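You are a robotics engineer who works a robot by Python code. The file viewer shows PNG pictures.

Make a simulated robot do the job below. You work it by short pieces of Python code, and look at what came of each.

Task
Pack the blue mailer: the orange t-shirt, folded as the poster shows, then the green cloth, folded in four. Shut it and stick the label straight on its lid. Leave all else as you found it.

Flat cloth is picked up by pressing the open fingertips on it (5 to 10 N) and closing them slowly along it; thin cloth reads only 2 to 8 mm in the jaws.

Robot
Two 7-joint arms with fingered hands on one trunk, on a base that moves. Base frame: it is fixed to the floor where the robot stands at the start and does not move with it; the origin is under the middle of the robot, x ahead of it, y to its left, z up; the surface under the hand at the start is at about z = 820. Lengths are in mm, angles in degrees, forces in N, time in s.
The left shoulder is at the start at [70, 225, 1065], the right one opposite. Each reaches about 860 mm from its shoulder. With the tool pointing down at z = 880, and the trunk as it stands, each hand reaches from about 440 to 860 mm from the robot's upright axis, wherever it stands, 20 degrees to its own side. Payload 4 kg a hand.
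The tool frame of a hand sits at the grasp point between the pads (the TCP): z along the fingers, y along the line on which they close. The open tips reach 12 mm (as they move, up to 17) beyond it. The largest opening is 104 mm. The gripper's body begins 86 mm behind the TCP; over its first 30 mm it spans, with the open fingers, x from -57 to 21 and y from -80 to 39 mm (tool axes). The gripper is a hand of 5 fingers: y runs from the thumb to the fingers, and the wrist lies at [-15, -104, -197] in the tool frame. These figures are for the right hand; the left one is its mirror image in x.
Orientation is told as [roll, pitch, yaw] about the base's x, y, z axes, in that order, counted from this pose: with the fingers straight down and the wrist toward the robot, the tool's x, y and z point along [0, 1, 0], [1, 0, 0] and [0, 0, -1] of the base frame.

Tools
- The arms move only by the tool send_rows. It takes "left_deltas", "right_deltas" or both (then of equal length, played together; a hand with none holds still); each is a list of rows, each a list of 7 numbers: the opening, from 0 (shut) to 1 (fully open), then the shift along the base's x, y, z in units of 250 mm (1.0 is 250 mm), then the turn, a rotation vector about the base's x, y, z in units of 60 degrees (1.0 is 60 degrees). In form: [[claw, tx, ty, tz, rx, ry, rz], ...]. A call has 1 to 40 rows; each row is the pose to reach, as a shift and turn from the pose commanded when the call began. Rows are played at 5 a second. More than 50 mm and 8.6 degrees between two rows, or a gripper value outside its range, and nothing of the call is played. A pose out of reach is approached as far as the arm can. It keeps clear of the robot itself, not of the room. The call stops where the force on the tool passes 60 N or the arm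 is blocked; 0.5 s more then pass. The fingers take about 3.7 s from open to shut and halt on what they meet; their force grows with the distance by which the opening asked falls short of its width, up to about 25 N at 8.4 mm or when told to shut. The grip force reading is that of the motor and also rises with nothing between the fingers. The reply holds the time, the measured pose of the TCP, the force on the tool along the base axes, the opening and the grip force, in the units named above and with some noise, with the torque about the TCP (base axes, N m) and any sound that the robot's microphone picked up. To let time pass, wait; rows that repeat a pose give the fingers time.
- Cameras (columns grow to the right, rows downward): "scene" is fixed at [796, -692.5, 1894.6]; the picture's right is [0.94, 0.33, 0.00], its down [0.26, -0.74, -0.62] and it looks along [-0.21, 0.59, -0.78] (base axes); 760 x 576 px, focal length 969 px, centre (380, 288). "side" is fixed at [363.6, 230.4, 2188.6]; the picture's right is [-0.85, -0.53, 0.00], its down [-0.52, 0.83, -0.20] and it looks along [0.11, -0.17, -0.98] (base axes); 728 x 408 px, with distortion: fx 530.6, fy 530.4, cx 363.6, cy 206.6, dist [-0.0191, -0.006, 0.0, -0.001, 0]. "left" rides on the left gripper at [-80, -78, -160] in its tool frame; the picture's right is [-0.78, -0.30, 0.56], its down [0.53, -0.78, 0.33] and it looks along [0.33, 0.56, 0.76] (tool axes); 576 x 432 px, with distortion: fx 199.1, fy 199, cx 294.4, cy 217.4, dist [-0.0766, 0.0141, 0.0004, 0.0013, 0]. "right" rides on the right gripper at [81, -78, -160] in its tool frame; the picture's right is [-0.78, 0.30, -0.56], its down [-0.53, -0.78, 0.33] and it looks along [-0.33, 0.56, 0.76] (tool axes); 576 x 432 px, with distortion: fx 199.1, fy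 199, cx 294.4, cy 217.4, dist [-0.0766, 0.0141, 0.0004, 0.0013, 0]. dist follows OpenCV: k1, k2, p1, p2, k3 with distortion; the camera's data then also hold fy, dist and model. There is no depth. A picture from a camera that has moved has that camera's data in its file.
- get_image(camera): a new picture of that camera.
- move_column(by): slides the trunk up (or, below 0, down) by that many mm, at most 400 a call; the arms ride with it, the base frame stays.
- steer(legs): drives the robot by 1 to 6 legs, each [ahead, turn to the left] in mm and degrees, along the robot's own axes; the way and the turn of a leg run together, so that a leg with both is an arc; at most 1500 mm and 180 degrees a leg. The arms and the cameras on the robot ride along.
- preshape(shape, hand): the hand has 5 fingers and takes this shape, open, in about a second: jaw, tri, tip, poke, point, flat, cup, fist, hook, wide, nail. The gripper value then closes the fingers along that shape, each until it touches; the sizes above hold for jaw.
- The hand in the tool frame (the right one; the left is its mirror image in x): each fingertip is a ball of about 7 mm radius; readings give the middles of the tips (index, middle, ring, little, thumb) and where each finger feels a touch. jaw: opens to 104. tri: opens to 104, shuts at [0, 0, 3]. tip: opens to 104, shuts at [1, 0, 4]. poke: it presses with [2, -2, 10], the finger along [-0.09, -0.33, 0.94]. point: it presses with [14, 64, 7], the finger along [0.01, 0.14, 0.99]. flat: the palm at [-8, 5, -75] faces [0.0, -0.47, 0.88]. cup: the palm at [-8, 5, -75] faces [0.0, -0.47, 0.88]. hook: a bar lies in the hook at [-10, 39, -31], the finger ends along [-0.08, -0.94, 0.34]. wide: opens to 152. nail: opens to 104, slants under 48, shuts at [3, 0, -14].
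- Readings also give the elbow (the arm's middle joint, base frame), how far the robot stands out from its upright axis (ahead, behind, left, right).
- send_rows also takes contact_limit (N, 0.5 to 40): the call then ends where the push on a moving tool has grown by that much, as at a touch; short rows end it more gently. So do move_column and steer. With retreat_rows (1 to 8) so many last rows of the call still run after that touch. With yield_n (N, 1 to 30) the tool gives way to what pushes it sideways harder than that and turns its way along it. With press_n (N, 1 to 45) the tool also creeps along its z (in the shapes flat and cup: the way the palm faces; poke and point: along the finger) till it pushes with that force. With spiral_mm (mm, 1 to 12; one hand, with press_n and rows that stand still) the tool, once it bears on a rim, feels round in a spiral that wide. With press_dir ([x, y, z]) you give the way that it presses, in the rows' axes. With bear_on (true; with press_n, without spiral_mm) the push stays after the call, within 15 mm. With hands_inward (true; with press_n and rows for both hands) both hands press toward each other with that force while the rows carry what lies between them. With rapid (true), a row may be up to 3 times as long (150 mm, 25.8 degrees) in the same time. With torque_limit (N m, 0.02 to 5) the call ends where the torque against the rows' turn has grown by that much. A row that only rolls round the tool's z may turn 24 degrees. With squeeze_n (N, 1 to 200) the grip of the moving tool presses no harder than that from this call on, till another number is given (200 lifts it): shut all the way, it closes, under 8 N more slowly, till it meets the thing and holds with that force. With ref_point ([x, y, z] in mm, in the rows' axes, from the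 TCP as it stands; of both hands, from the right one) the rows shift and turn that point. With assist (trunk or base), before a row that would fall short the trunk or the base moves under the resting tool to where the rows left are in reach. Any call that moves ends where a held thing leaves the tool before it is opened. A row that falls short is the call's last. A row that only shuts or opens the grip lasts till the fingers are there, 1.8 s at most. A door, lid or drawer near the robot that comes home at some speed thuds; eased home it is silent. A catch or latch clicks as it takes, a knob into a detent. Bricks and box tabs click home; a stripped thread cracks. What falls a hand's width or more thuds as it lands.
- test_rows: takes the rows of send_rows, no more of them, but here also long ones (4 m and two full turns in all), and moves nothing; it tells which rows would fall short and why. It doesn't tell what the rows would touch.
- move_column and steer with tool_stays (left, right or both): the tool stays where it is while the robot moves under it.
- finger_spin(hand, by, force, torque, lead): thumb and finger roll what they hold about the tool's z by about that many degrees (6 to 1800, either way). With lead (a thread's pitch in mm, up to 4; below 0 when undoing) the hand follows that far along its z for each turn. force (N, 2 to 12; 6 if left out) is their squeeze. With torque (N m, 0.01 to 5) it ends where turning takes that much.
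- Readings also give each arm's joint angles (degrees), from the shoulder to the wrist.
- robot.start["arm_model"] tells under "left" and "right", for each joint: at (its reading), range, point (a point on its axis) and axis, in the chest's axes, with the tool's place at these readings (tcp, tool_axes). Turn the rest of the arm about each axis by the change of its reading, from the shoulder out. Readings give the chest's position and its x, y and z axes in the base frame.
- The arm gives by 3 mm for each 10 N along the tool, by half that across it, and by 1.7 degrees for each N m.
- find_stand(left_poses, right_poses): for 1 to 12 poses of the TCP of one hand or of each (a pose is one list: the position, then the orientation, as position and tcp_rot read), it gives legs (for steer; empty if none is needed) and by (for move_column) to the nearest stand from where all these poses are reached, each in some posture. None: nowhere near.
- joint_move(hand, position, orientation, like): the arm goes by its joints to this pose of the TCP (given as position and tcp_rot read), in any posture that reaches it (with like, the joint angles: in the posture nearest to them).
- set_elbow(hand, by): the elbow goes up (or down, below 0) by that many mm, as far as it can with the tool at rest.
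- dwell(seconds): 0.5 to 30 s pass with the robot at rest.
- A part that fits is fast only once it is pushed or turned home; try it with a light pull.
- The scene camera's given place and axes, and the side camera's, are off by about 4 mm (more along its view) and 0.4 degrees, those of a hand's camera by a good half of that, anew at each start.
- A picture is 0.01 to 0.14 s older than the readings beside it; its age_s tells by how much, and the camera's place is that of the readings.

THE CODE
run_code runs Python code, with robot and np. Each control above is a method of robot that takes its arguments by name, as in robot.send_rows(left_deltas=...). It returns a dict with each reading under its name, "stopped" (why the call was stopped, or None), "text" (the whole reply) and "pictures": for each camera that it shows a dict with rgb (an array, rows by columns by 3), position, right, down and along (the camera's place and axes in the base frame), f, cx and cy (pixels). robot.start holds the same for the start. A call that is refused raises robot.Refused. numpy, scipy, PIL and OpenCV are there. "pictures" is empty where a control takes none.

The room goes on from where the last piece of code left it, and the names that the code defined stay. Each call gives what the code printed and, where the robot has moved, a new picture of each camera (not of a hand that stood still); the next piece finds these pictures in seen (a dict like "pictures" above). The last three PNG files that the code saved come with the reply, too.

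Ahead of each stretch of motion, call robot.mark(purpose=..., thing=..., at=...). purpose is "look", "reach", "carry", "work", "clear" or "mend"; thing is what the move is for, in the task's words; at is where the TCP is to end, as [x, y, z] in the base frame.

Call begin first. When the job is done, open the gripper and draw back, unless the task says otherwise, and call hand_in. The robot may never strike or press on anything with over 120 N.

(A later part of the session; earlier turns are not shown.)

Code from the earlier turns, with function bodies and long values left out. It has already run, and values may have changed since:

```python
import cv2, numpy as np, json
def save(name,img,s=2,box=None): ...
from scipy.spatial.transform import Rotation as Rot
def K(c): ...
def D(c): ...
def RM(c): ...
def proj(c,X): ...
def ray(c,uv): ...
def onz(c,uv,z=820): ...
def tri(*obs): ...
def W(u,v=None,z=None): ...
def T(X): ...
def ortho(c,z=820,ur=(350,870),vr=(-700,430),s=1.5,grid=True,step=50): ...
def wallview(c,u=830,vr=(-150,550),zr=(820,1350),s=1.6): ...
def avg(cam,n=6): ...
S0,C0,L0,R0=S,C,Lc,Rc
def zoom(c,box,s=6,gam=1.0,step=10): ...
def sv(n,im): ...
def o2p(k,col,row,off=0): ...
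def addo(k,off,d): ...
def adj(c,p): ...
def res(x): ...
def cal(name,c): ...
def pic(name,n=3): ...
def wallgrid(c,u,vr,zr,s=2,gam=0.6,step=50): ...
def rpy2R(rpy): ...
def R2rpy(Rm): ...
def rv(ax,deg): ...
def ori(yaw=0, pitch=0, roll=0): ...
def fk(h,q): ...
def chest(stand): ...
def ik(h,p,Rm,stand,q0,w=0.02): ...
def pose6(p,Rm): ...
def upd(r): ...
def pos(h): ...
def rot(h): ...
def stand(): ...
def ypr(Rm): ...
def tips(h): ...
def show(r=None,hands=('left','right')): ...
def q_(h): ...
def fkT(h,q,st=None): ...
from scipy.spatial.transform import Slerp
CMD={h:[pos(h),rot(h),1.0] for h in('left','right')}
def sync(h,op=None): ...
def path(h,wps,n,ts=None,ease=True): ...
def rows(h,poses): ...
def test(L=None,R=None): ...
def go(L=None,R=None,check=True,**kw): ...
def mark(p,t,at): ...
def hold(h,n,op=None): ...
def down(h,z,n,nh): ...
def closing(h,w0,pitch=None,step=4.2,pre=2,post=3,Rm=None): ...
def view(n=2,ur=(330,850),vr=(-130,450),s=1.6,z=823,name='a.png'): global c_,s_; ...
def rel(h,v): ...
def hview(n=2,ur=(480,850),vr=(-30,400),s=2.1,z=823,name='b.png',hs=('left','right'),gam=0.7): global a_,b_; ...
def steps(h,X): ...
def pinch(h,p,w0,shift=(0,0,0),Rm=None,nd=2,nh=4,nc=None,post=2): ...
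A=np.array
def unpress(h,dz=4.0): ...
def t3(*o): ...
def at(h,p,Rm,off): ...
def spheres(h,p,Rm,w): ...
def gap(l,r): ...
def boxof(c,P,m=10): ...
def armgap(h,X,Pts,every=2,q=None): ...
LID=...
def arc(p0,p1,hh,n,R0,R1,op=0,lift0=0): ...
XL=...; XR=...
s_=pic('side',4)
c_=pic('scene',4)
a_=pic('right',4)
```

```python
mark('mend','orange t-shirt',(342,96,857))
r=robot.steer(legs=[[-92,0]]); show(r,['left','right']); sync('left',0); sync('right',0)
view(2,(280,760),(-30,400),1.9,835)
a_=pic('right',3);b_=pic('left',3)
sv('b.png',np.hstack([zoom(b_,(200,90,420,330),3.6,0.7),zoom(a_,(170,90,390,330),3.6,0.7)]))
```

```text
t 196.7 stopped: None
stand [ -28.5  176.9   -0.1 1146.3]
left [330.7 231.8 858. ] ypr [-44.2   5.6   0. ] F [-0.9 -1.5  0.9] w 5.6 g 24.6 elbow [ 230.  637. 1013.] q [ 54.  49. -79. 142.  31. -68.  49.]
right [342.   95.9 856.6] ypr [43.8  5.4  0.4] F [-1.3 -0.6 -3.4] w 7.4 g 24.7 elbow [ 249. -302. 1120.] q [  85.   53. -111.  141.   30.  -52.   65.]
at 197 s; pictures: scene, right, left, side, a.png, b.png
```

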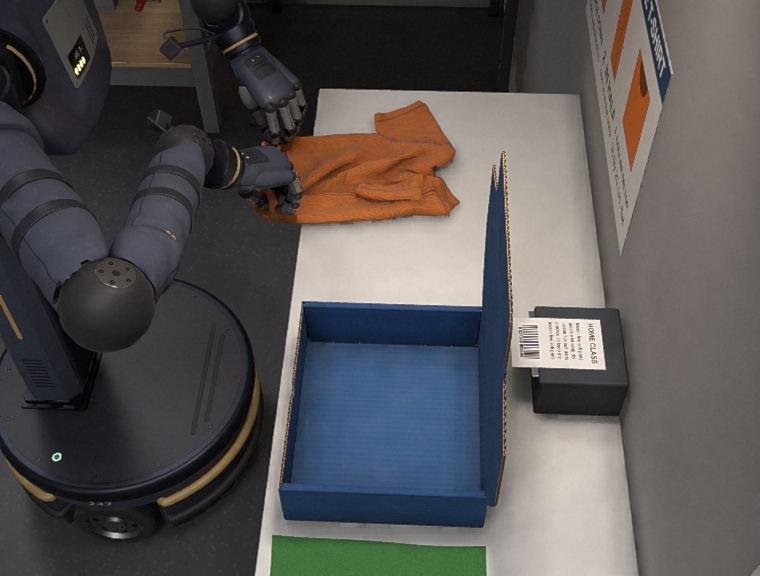

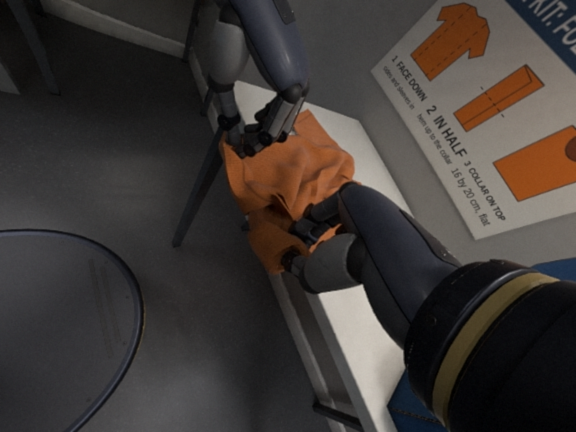

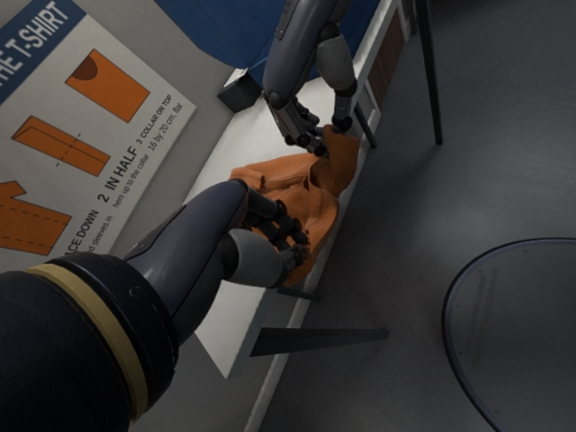

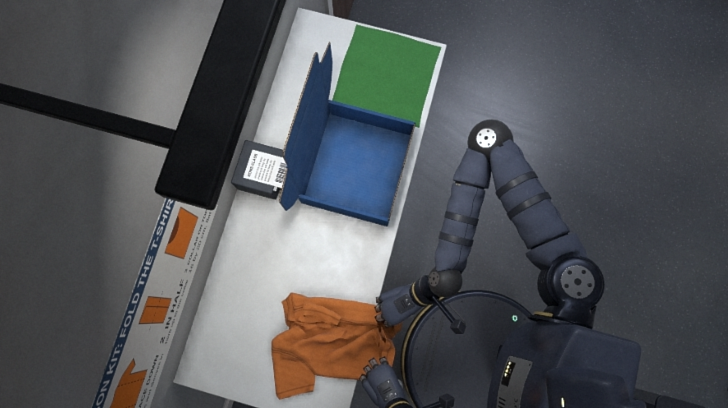

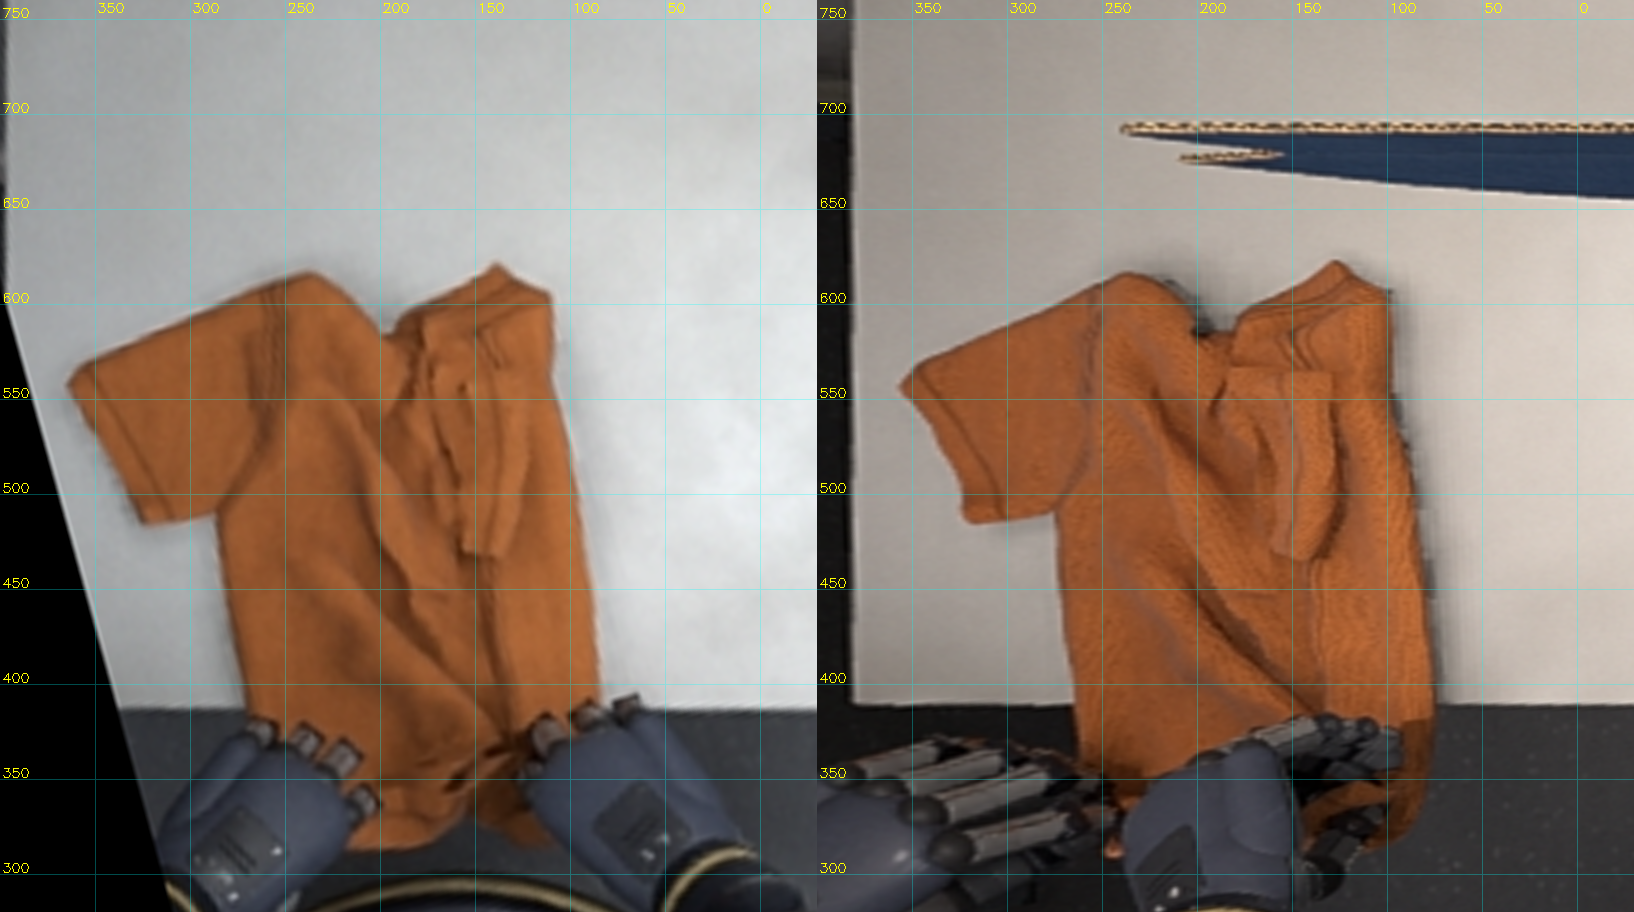

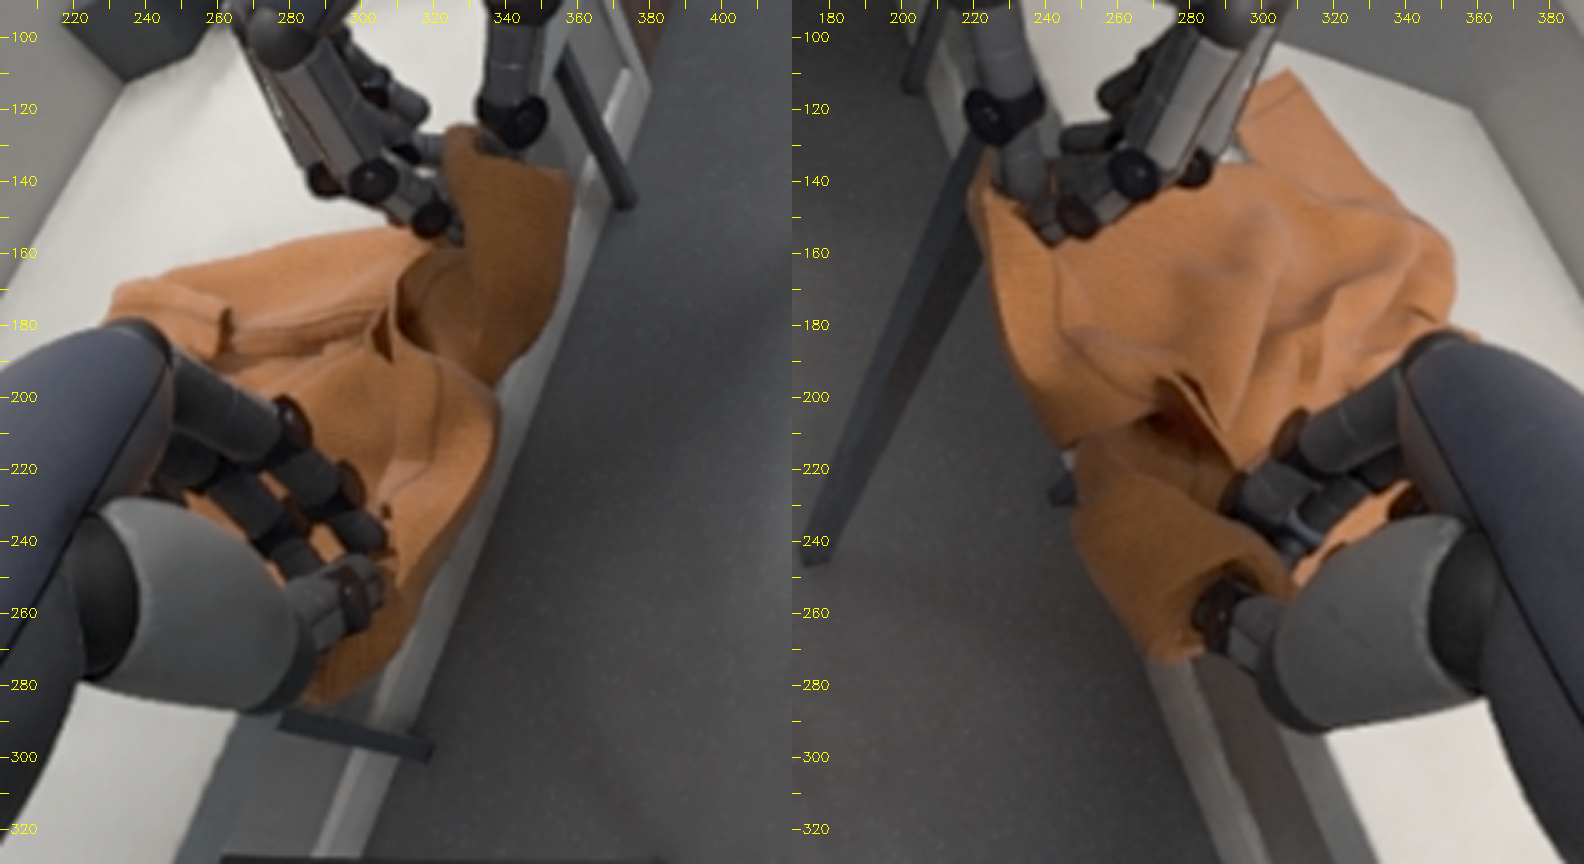

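```python
mark('mend','orange t-shirt',(640,95,925))
XR=path('right',[((414,96,860),None,0)],7); XL=path('left',[((403,234,860),None,0)],7)
r=go(XL,XR)
view(1,(280,760),(-30,400),1.9,835)
```

```text
test: every row is in reach
t 199.3 stopped: None
  > left joints allow a turn about the tool's z of: [220.0, -120.0]
  > right joints allow a turn about the tool's z of: [120.0, -20.0]
stand [ -30.7  176.7   -0.2 1146.6]
left [401.8 233.6 860.7] ypr [-44.3   5.7   0.1] F [-2.2 -1.7 -0.2] w 5.6 g 25.0 elbow [ 246.  630. 1026.] q [ 58.  47. -76. 130.  41. -61.  40.]
right [412.5  96.  860.5] ypr [43.8  5.5  0.4] F [-1.1  0.1 -0.2] w 7.4 g 25.0 elbow [ 266. -289. 1139.] q [  90.   50. -111.  128.   41.  -43.   56.]
at 199 s; pictures: scene, right, left, side, a.png
```

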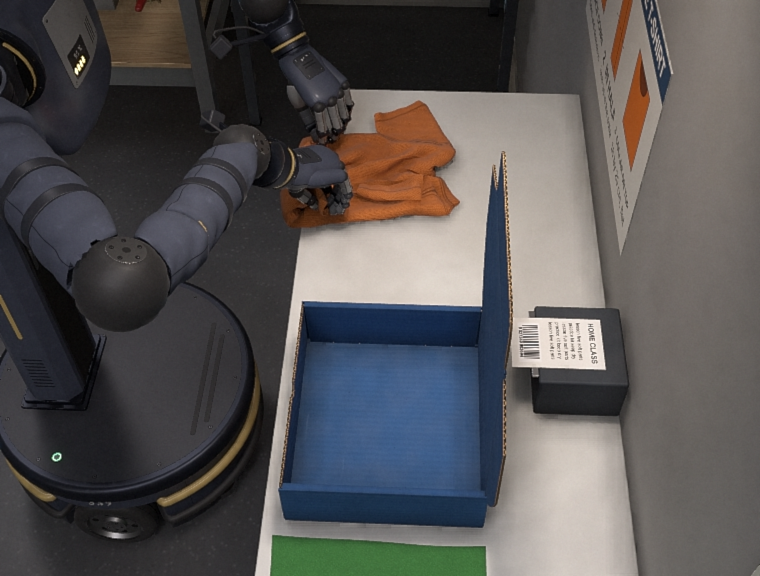

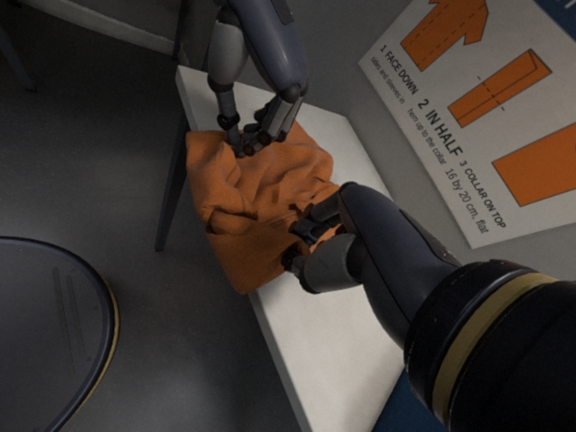

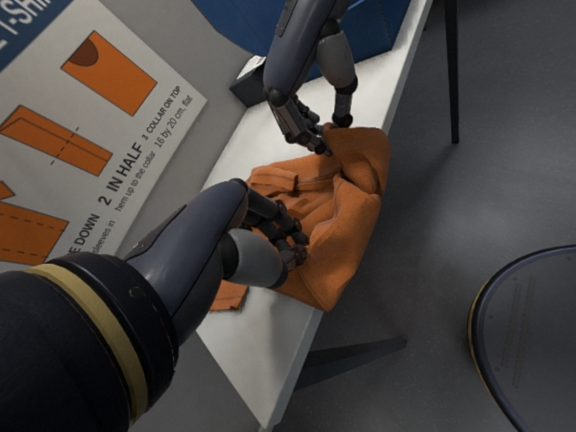

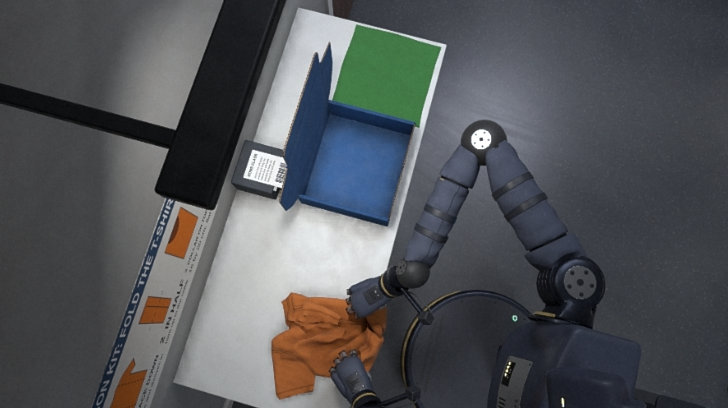

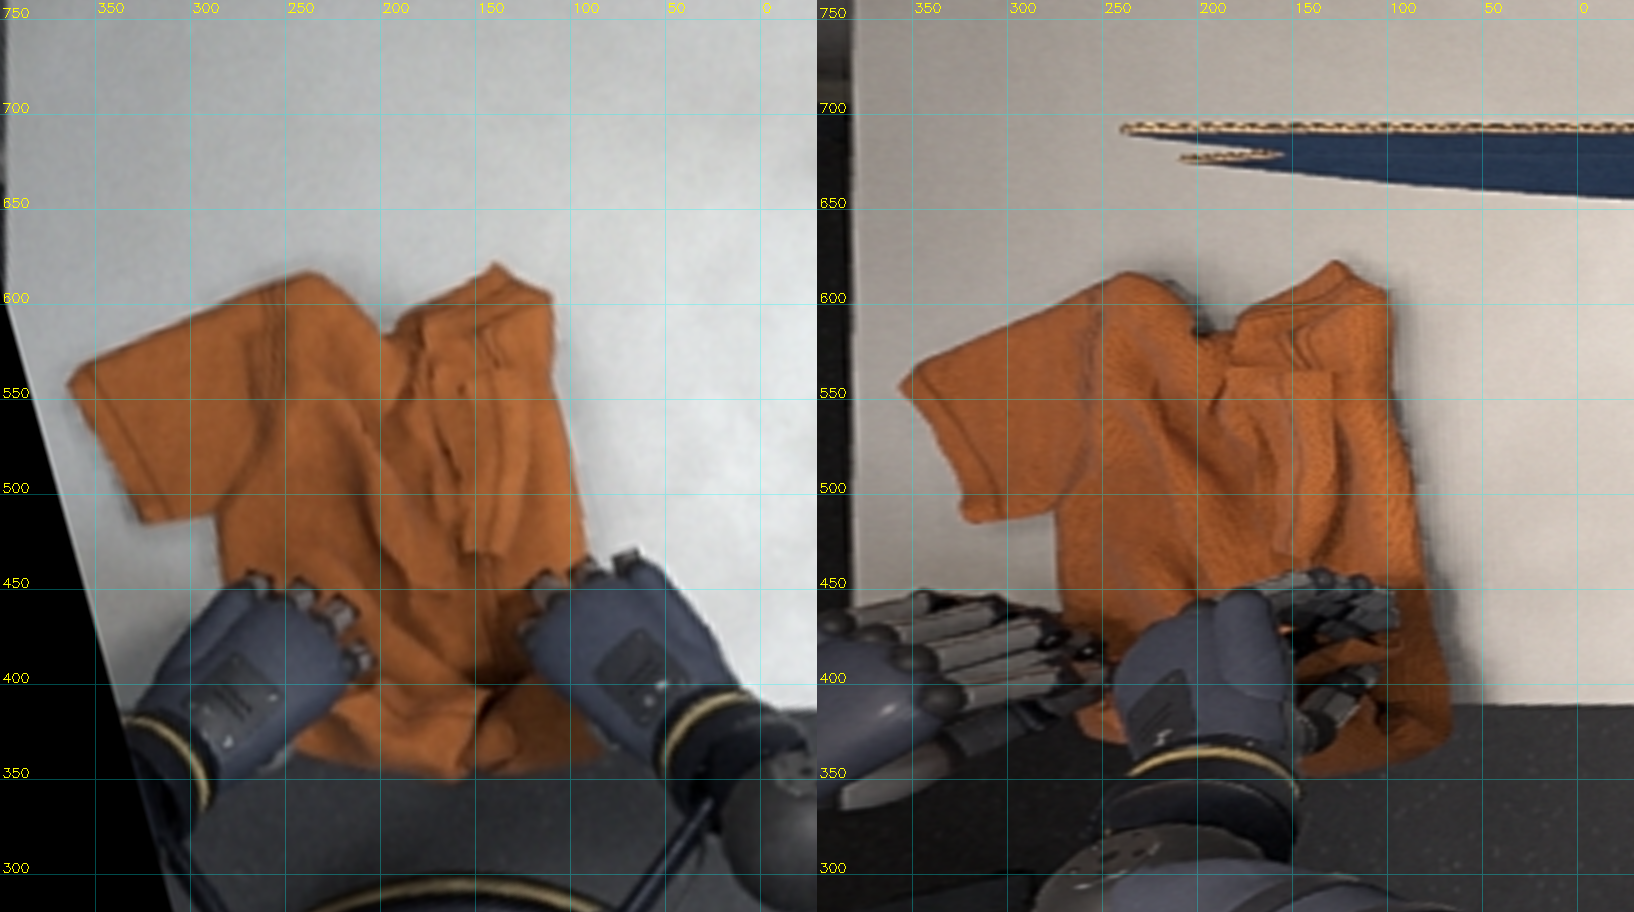

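```python
mark('mend','orange t-shirt',(590,116,885))
XR=path('right',[((430,97,856),None,16),((434,97,858),None,32)],5,ease=False)
CMD['right']=list(XR[-1]); XR+=path('right',[((450,95,905),ori(42,5),40),((530,100,915),ori(36,4),44),((588,114,885),ori(32,3),44)],12)
sync('right',0)
print(steps('right',XR),min(gap((CMD['left'][0],CMD['left'][1],6),(b[0],b[1],b[2]*104))[0] for b in XR))
r=go(R=XR)
view(2,(280,760),(-30,400),1.9,835)
hview(2,(480,680),(20,240),4,828,hs=('right',))
```

```text
(np.float64(23.8), np.float64(1.6)) 65.2
test: every row is in reach
t 203.2 stopped: None
  > right joints allow a turn about the tool's z of: [150.0, -100.0]
stand [ -30.6  176.9   -0.2 1145.7]
right [587.6 114.  885.1] ypr [32.2  2.8  0. ] F [-1.8  0.5  0.3] w 42.8 g 0.0 elbow [ 329. -205. 1164.] q [  95.   31. -109.   92.   67.  -40.   42.]
at 203 s; pictures: scene, right, side, a.png, b.png
```

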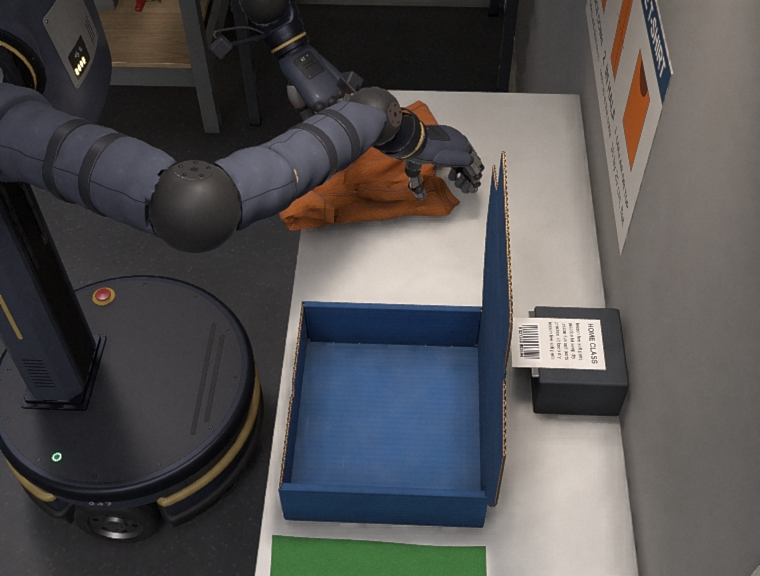

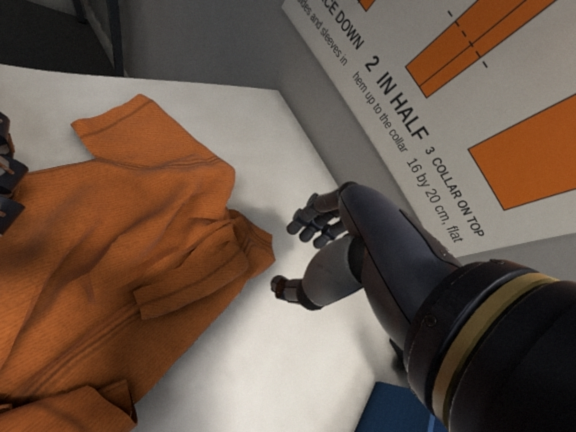

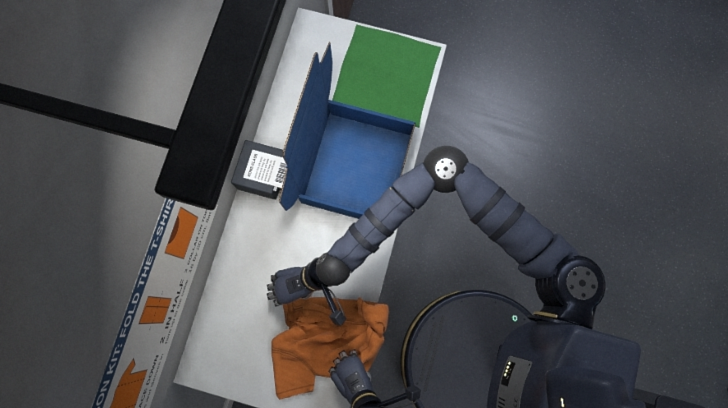

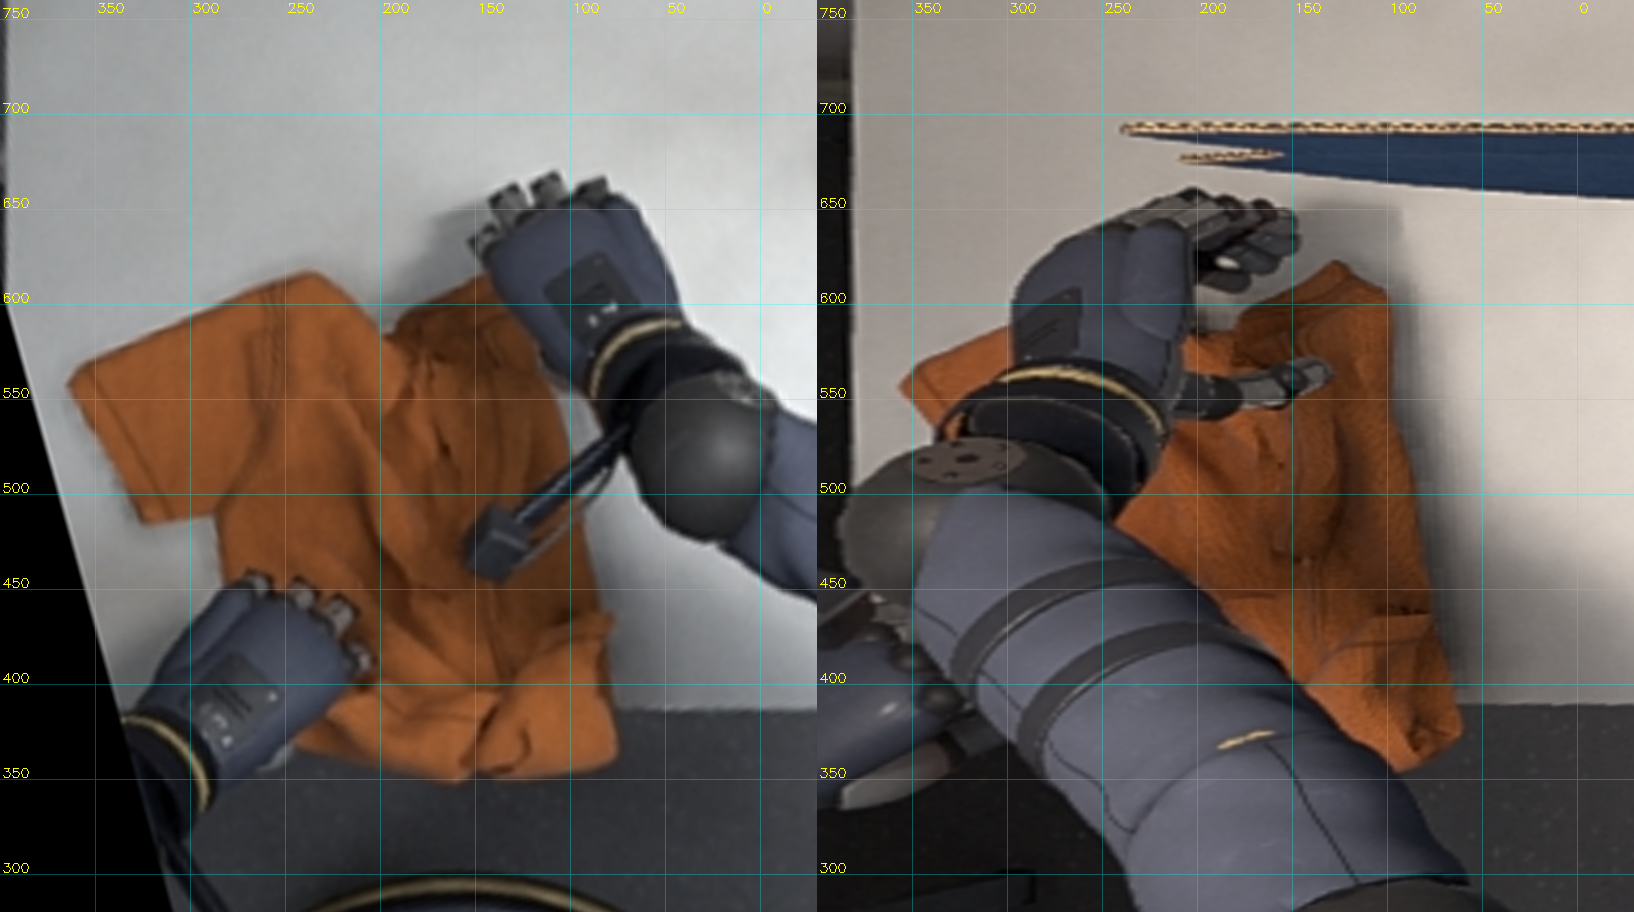

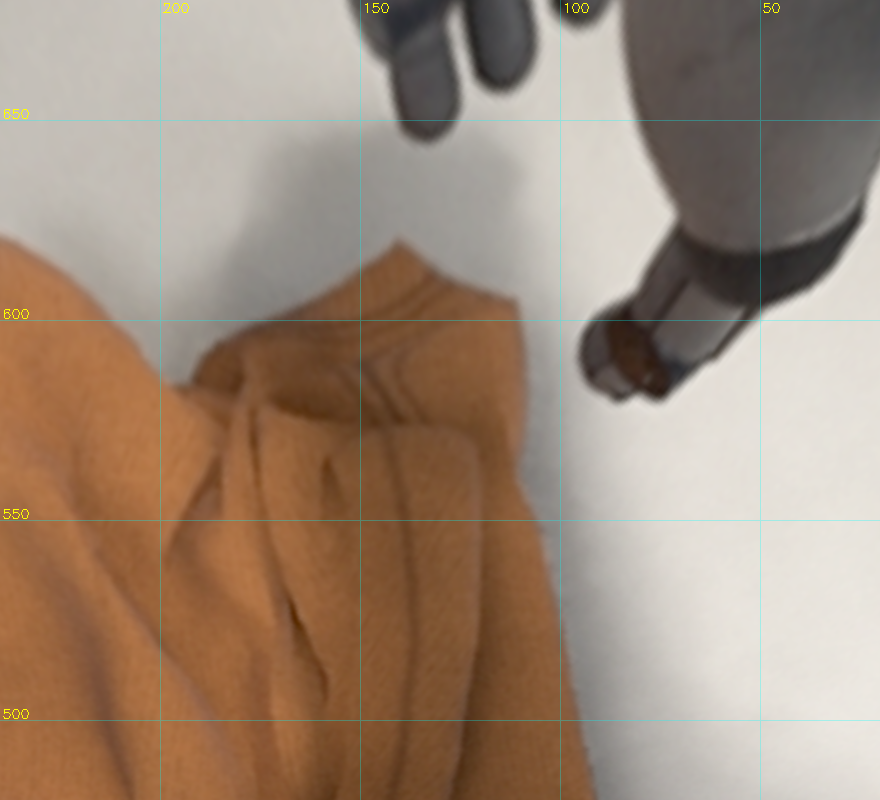

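```python
XR=path('right',[((597,123,839),ori(16,1),42)],5)
r=go(R=XR)
r=go(R=pinch('right',(597,123,835),42,nc=9,nh=3),check=False,press_n=7,press_dir=[0,0,-1])
a_=pic('right',2);sv('b.png',zoom(a_,(190,170,370,330),4.4,0.7))
```

```text
test: every row is in reach
t 204.7 stopped: None
  > right joints allow a turn about the tool's z of: [120.0, -30.0]
stand [ -30.5  177.1   -0.2 1144.8]
right [597.4 122.2 839.5] ypr [15.8  1.1 -0.2] F [-2.   1.6 -1.7] w 41.8 g 0.2 elbow [ 345. -172. 1138.] q [  90.   25. -109.   88.   54.  -49.   66.]
t 210.1 stopped: None
  > left_mean force: [-1.37, -1.32, 0.36]
  > right_mean force: [-1.75, 0.07, 6.79]
  > right_touch: [[9.6, 13.9, 12.4], -, -, -, -]
  > right joints allow a turn about the tool's z of: [120.0, -30.0]
stand [ -32.   176.9   -0.2 1144.8]
right [596.4 123.7 831.9] ypr [16.   1.6  0.1] F [-4.6  2.7  7. ] w 6.4 g 25.0 elbow [ 345. -172. 1130.] q [  88.   25. -109.   88.   52.  -48.   67.]
at 210 s; pictures: scene, right, side, b.png
```

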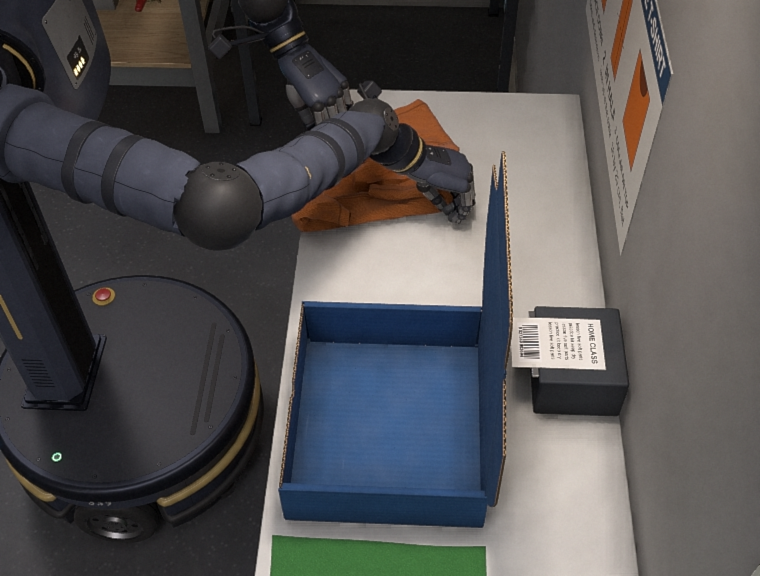

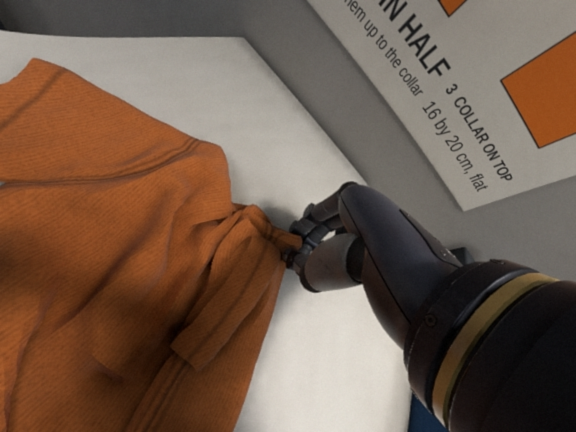

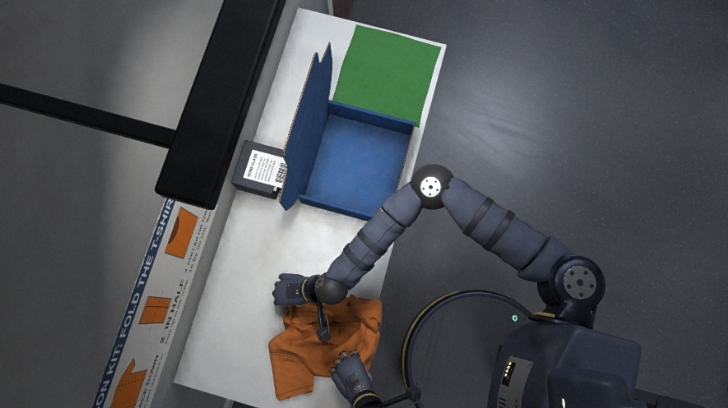

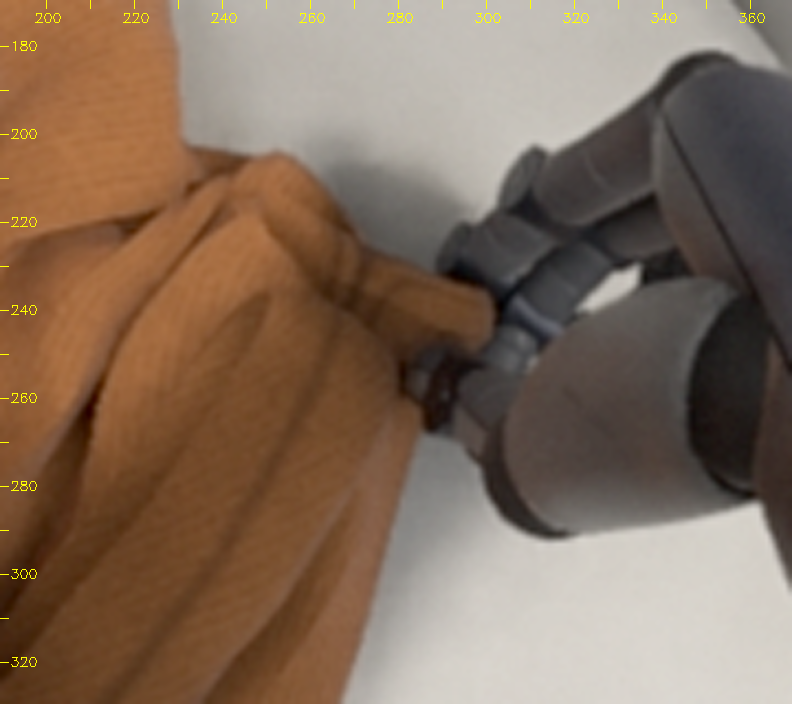

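```python
unpress('right'); sync('left',0)
mark('mend','orange t-shirt',(718,78,850))
XR=path('right',[((606,120,845),None,0),((665,95,852),ori(12,6),0),((718,78,850),ori(8,10),0)],13)
XL=path('left',[((386,220,852),ori(-40,18),0)],13)
print(np.linalg.norm(XL[-1][0]-XR[-1][0]),armgap('right',XR,LID))
r=go(XL,XR)
view(2,(330,810),(-30,400),1.9,830)
a_=pic('right',3);b_=pic('left',3)
sv('b.png',np.hstack([zoom(b_,(200,90,420,330),3.6,0.7),zoom(a_,(100,60,390,376),864/316,0.7)[:864]]))
```

```text
361.09832455994587 [(159, 138), (150, 130), (136, 119), (116, 102), (100, 89), (88, 79), (80, 73), (80, 73)]
test: every row is in reach
t 213.3 stopped: None
  > left joints allow a turn about the tool's z of: [50.0, -90.0]
  > right joints allow a turn about the tool's z of: [70.0, -10.0]
stand [ -30.5  176.9   -0.2 1146.9]
left [387.1 219.8 851.9] ypr [-40.   17.9  -0.2] F [ 0.3 -1.1 -1.5] w 5.6 g 24.9 elbow [211. 638. 991.] q [ 46.  49. -76. 135.  16. -56.  52.]
right [718.1  77.2 848.6] ypr [ 7.9  9.4 -0. ] F [-0.9  1.  -2.1] w 3.5 g 25.8 elbow [ 354. -141. 1121.] q [  86.   19. -108.   62.   54.  -39.   60.]
at 213 s; pictures: scene, right, left, side, a.png, b.png
```

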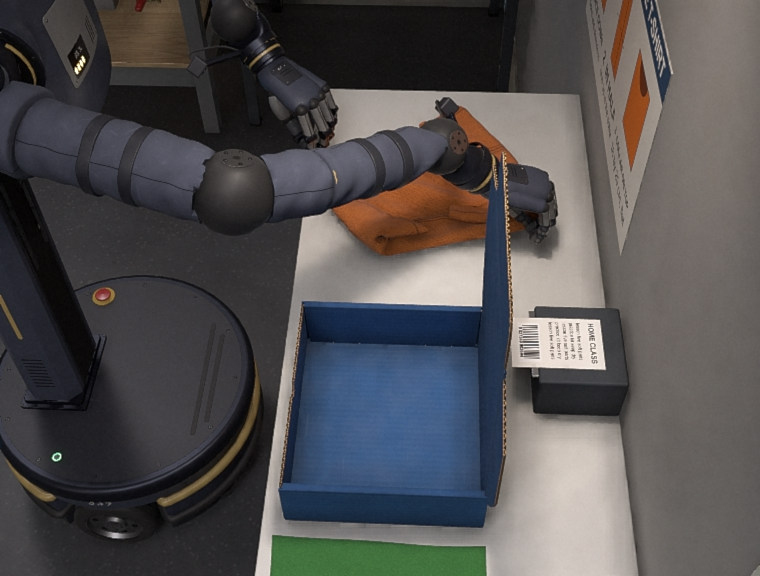

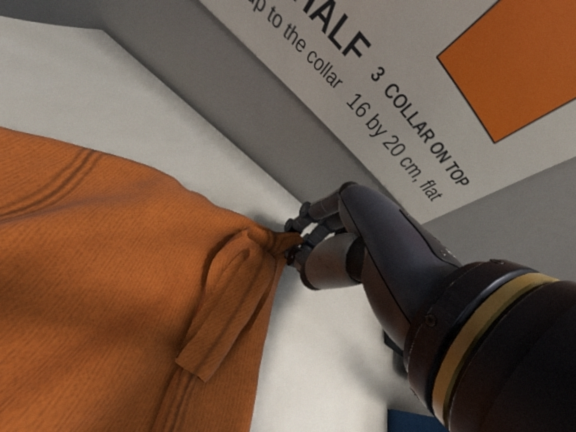

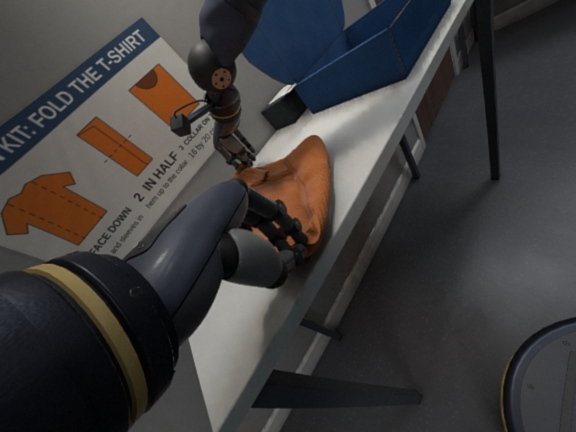

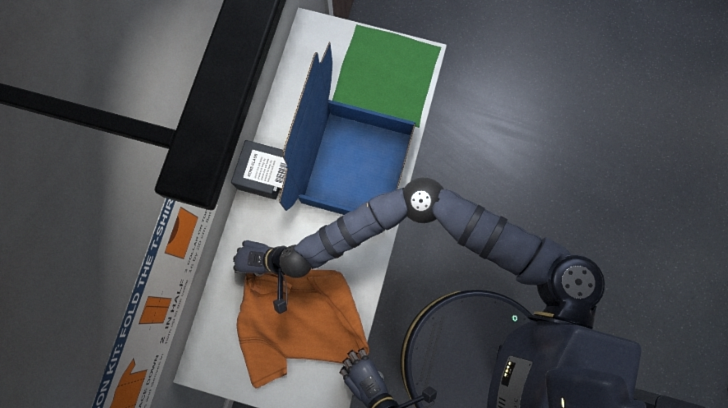

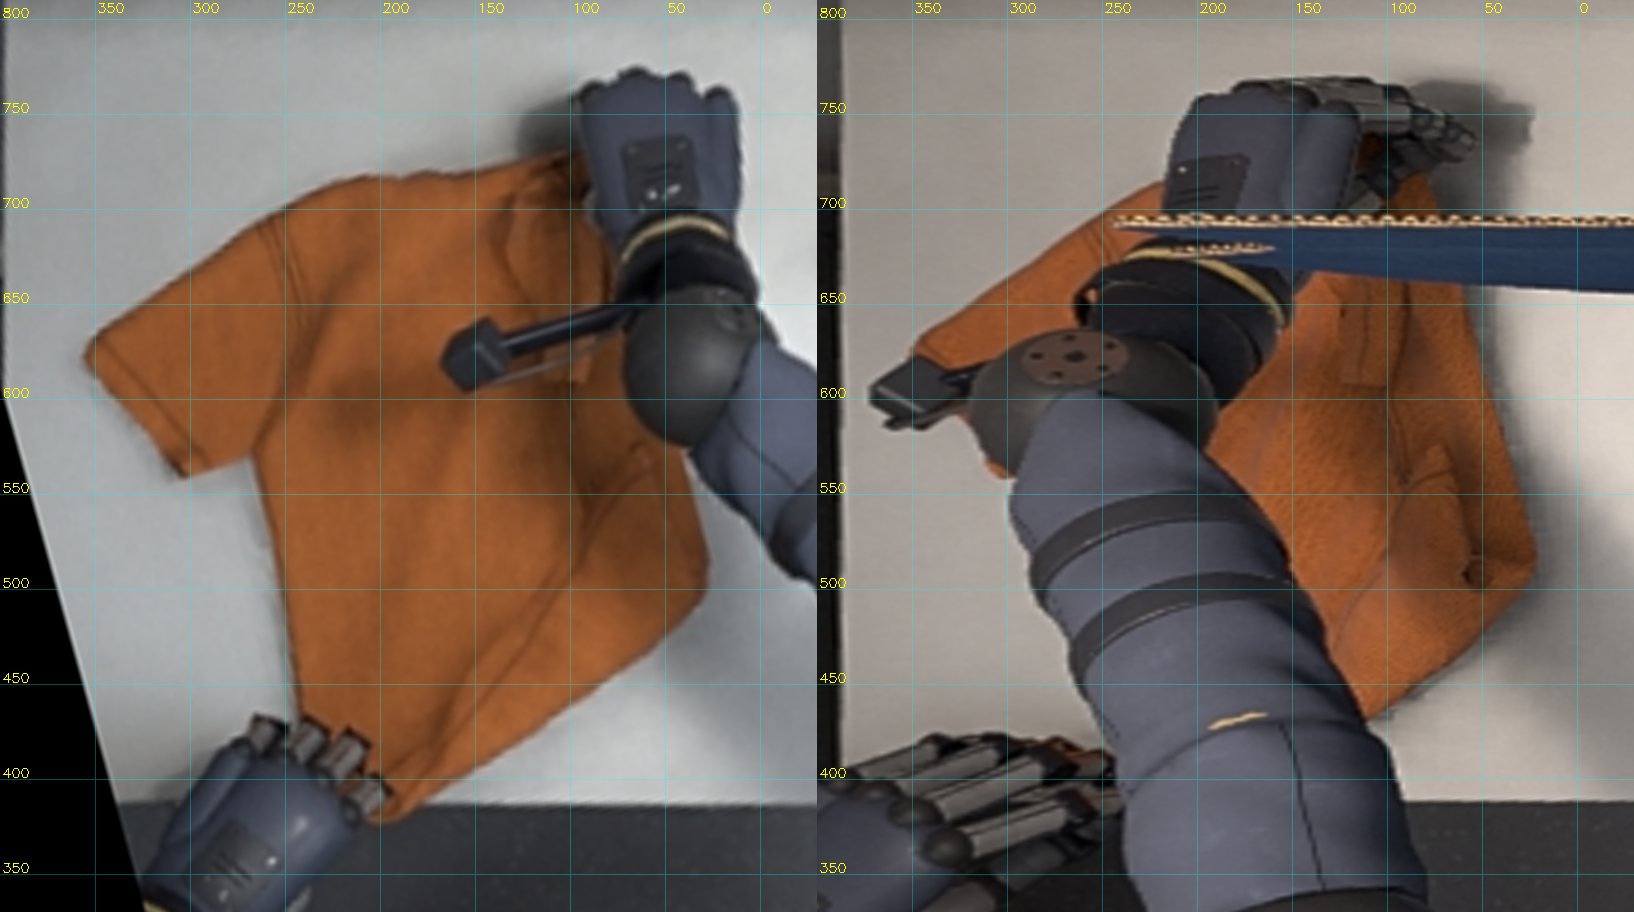

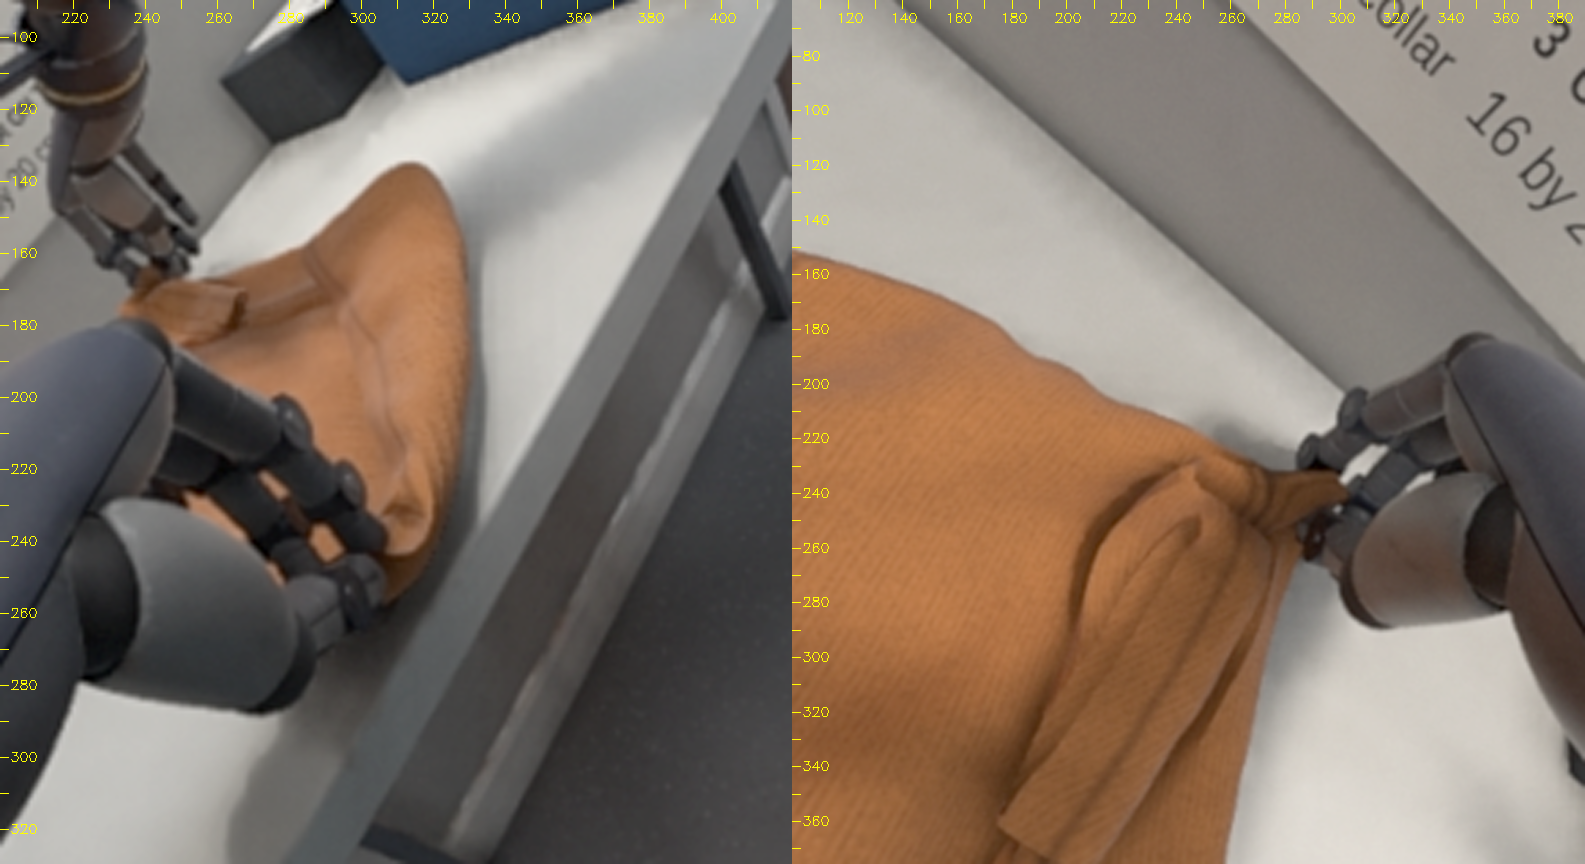

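```python
mark('mend','orange t-shirt',(600,60,925))
XR=path('right',[((746,66,842),ori(6,10),0)],7)
XL=path('left',[((434,257,850),ori(-45,18),0)],7)
print([round(np.linalg.norm(a[0]-b[0])) for a,b in zip(XL,XR)])
CMD['right']=list(XR[-1]); X2=path('right',[((747,66,840),None,12),((750,65,840),None,26),((760,64,846),None,34),((755,62,885),ori(8,12),38)],8,ts=[2.5,4.5,6,8],ease=False)
CMD['right']=list(X2[-1]); X2+=path('right',[((700,55,925),ori(12,8),40),((610,40,930),ori(20,4),40)],8)
sync('right',0); XR+=X2; XL+=[XL[-1]]*len(X2)
print(steps('right',XR),armgap('right',XR,LID))
r=go(XL,XR)
view(2,(330,810),(-30,400),1.9,830)
a_=pic('right',3);b_=pic('left',3)
sv('b.png',np.hstack([zoom(b_,(200,90,420,330),3.6,0.7),zoom(a_,(100,100,390,416),864/316,0.7)[:864]]))
```

```text
[361, 362, 362, 363, 364, 365, 366]
(np.float64(25.4), np.float64(2.5)) [(78, 72), (72, 68), (65, 63), (61, 59), (60, 59), (59, 57), (53, 53), (51, 49), (54, 50), (66, 50), (89, 54), (111, 50), (111, 50)]
test: every row is in reach
t 218.8 stopped: None
  > left joints allow a turn about the tool's z of: [20.0, -90.0]
  > right joints allow a turn about the tool's z of: [150.0, -110.0]
stand [ -30.5  177.    -0.2 1145.7]
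left [435.3 257.  849.1] ypr [-45.   17.8  -0.1] F [-1.5 -1.  -0.1] w 5.6 g 25.0 elbow [ 206.  663. 1029.] q [ 53.  56. -77. 126.  32. -39.  40.]
right [610.2  39.8 930.1] ypr [19.7  4.1 -0. ] F [-1.4 -1.1 -0.3] w 38.2 g 0.0 elbow [ 303. -244. 1181.] q [  99.   39. -107.   94.   66.  -46.   48.]
at 219 s; pictures: scene, right, left, side, a.png, b.png
```

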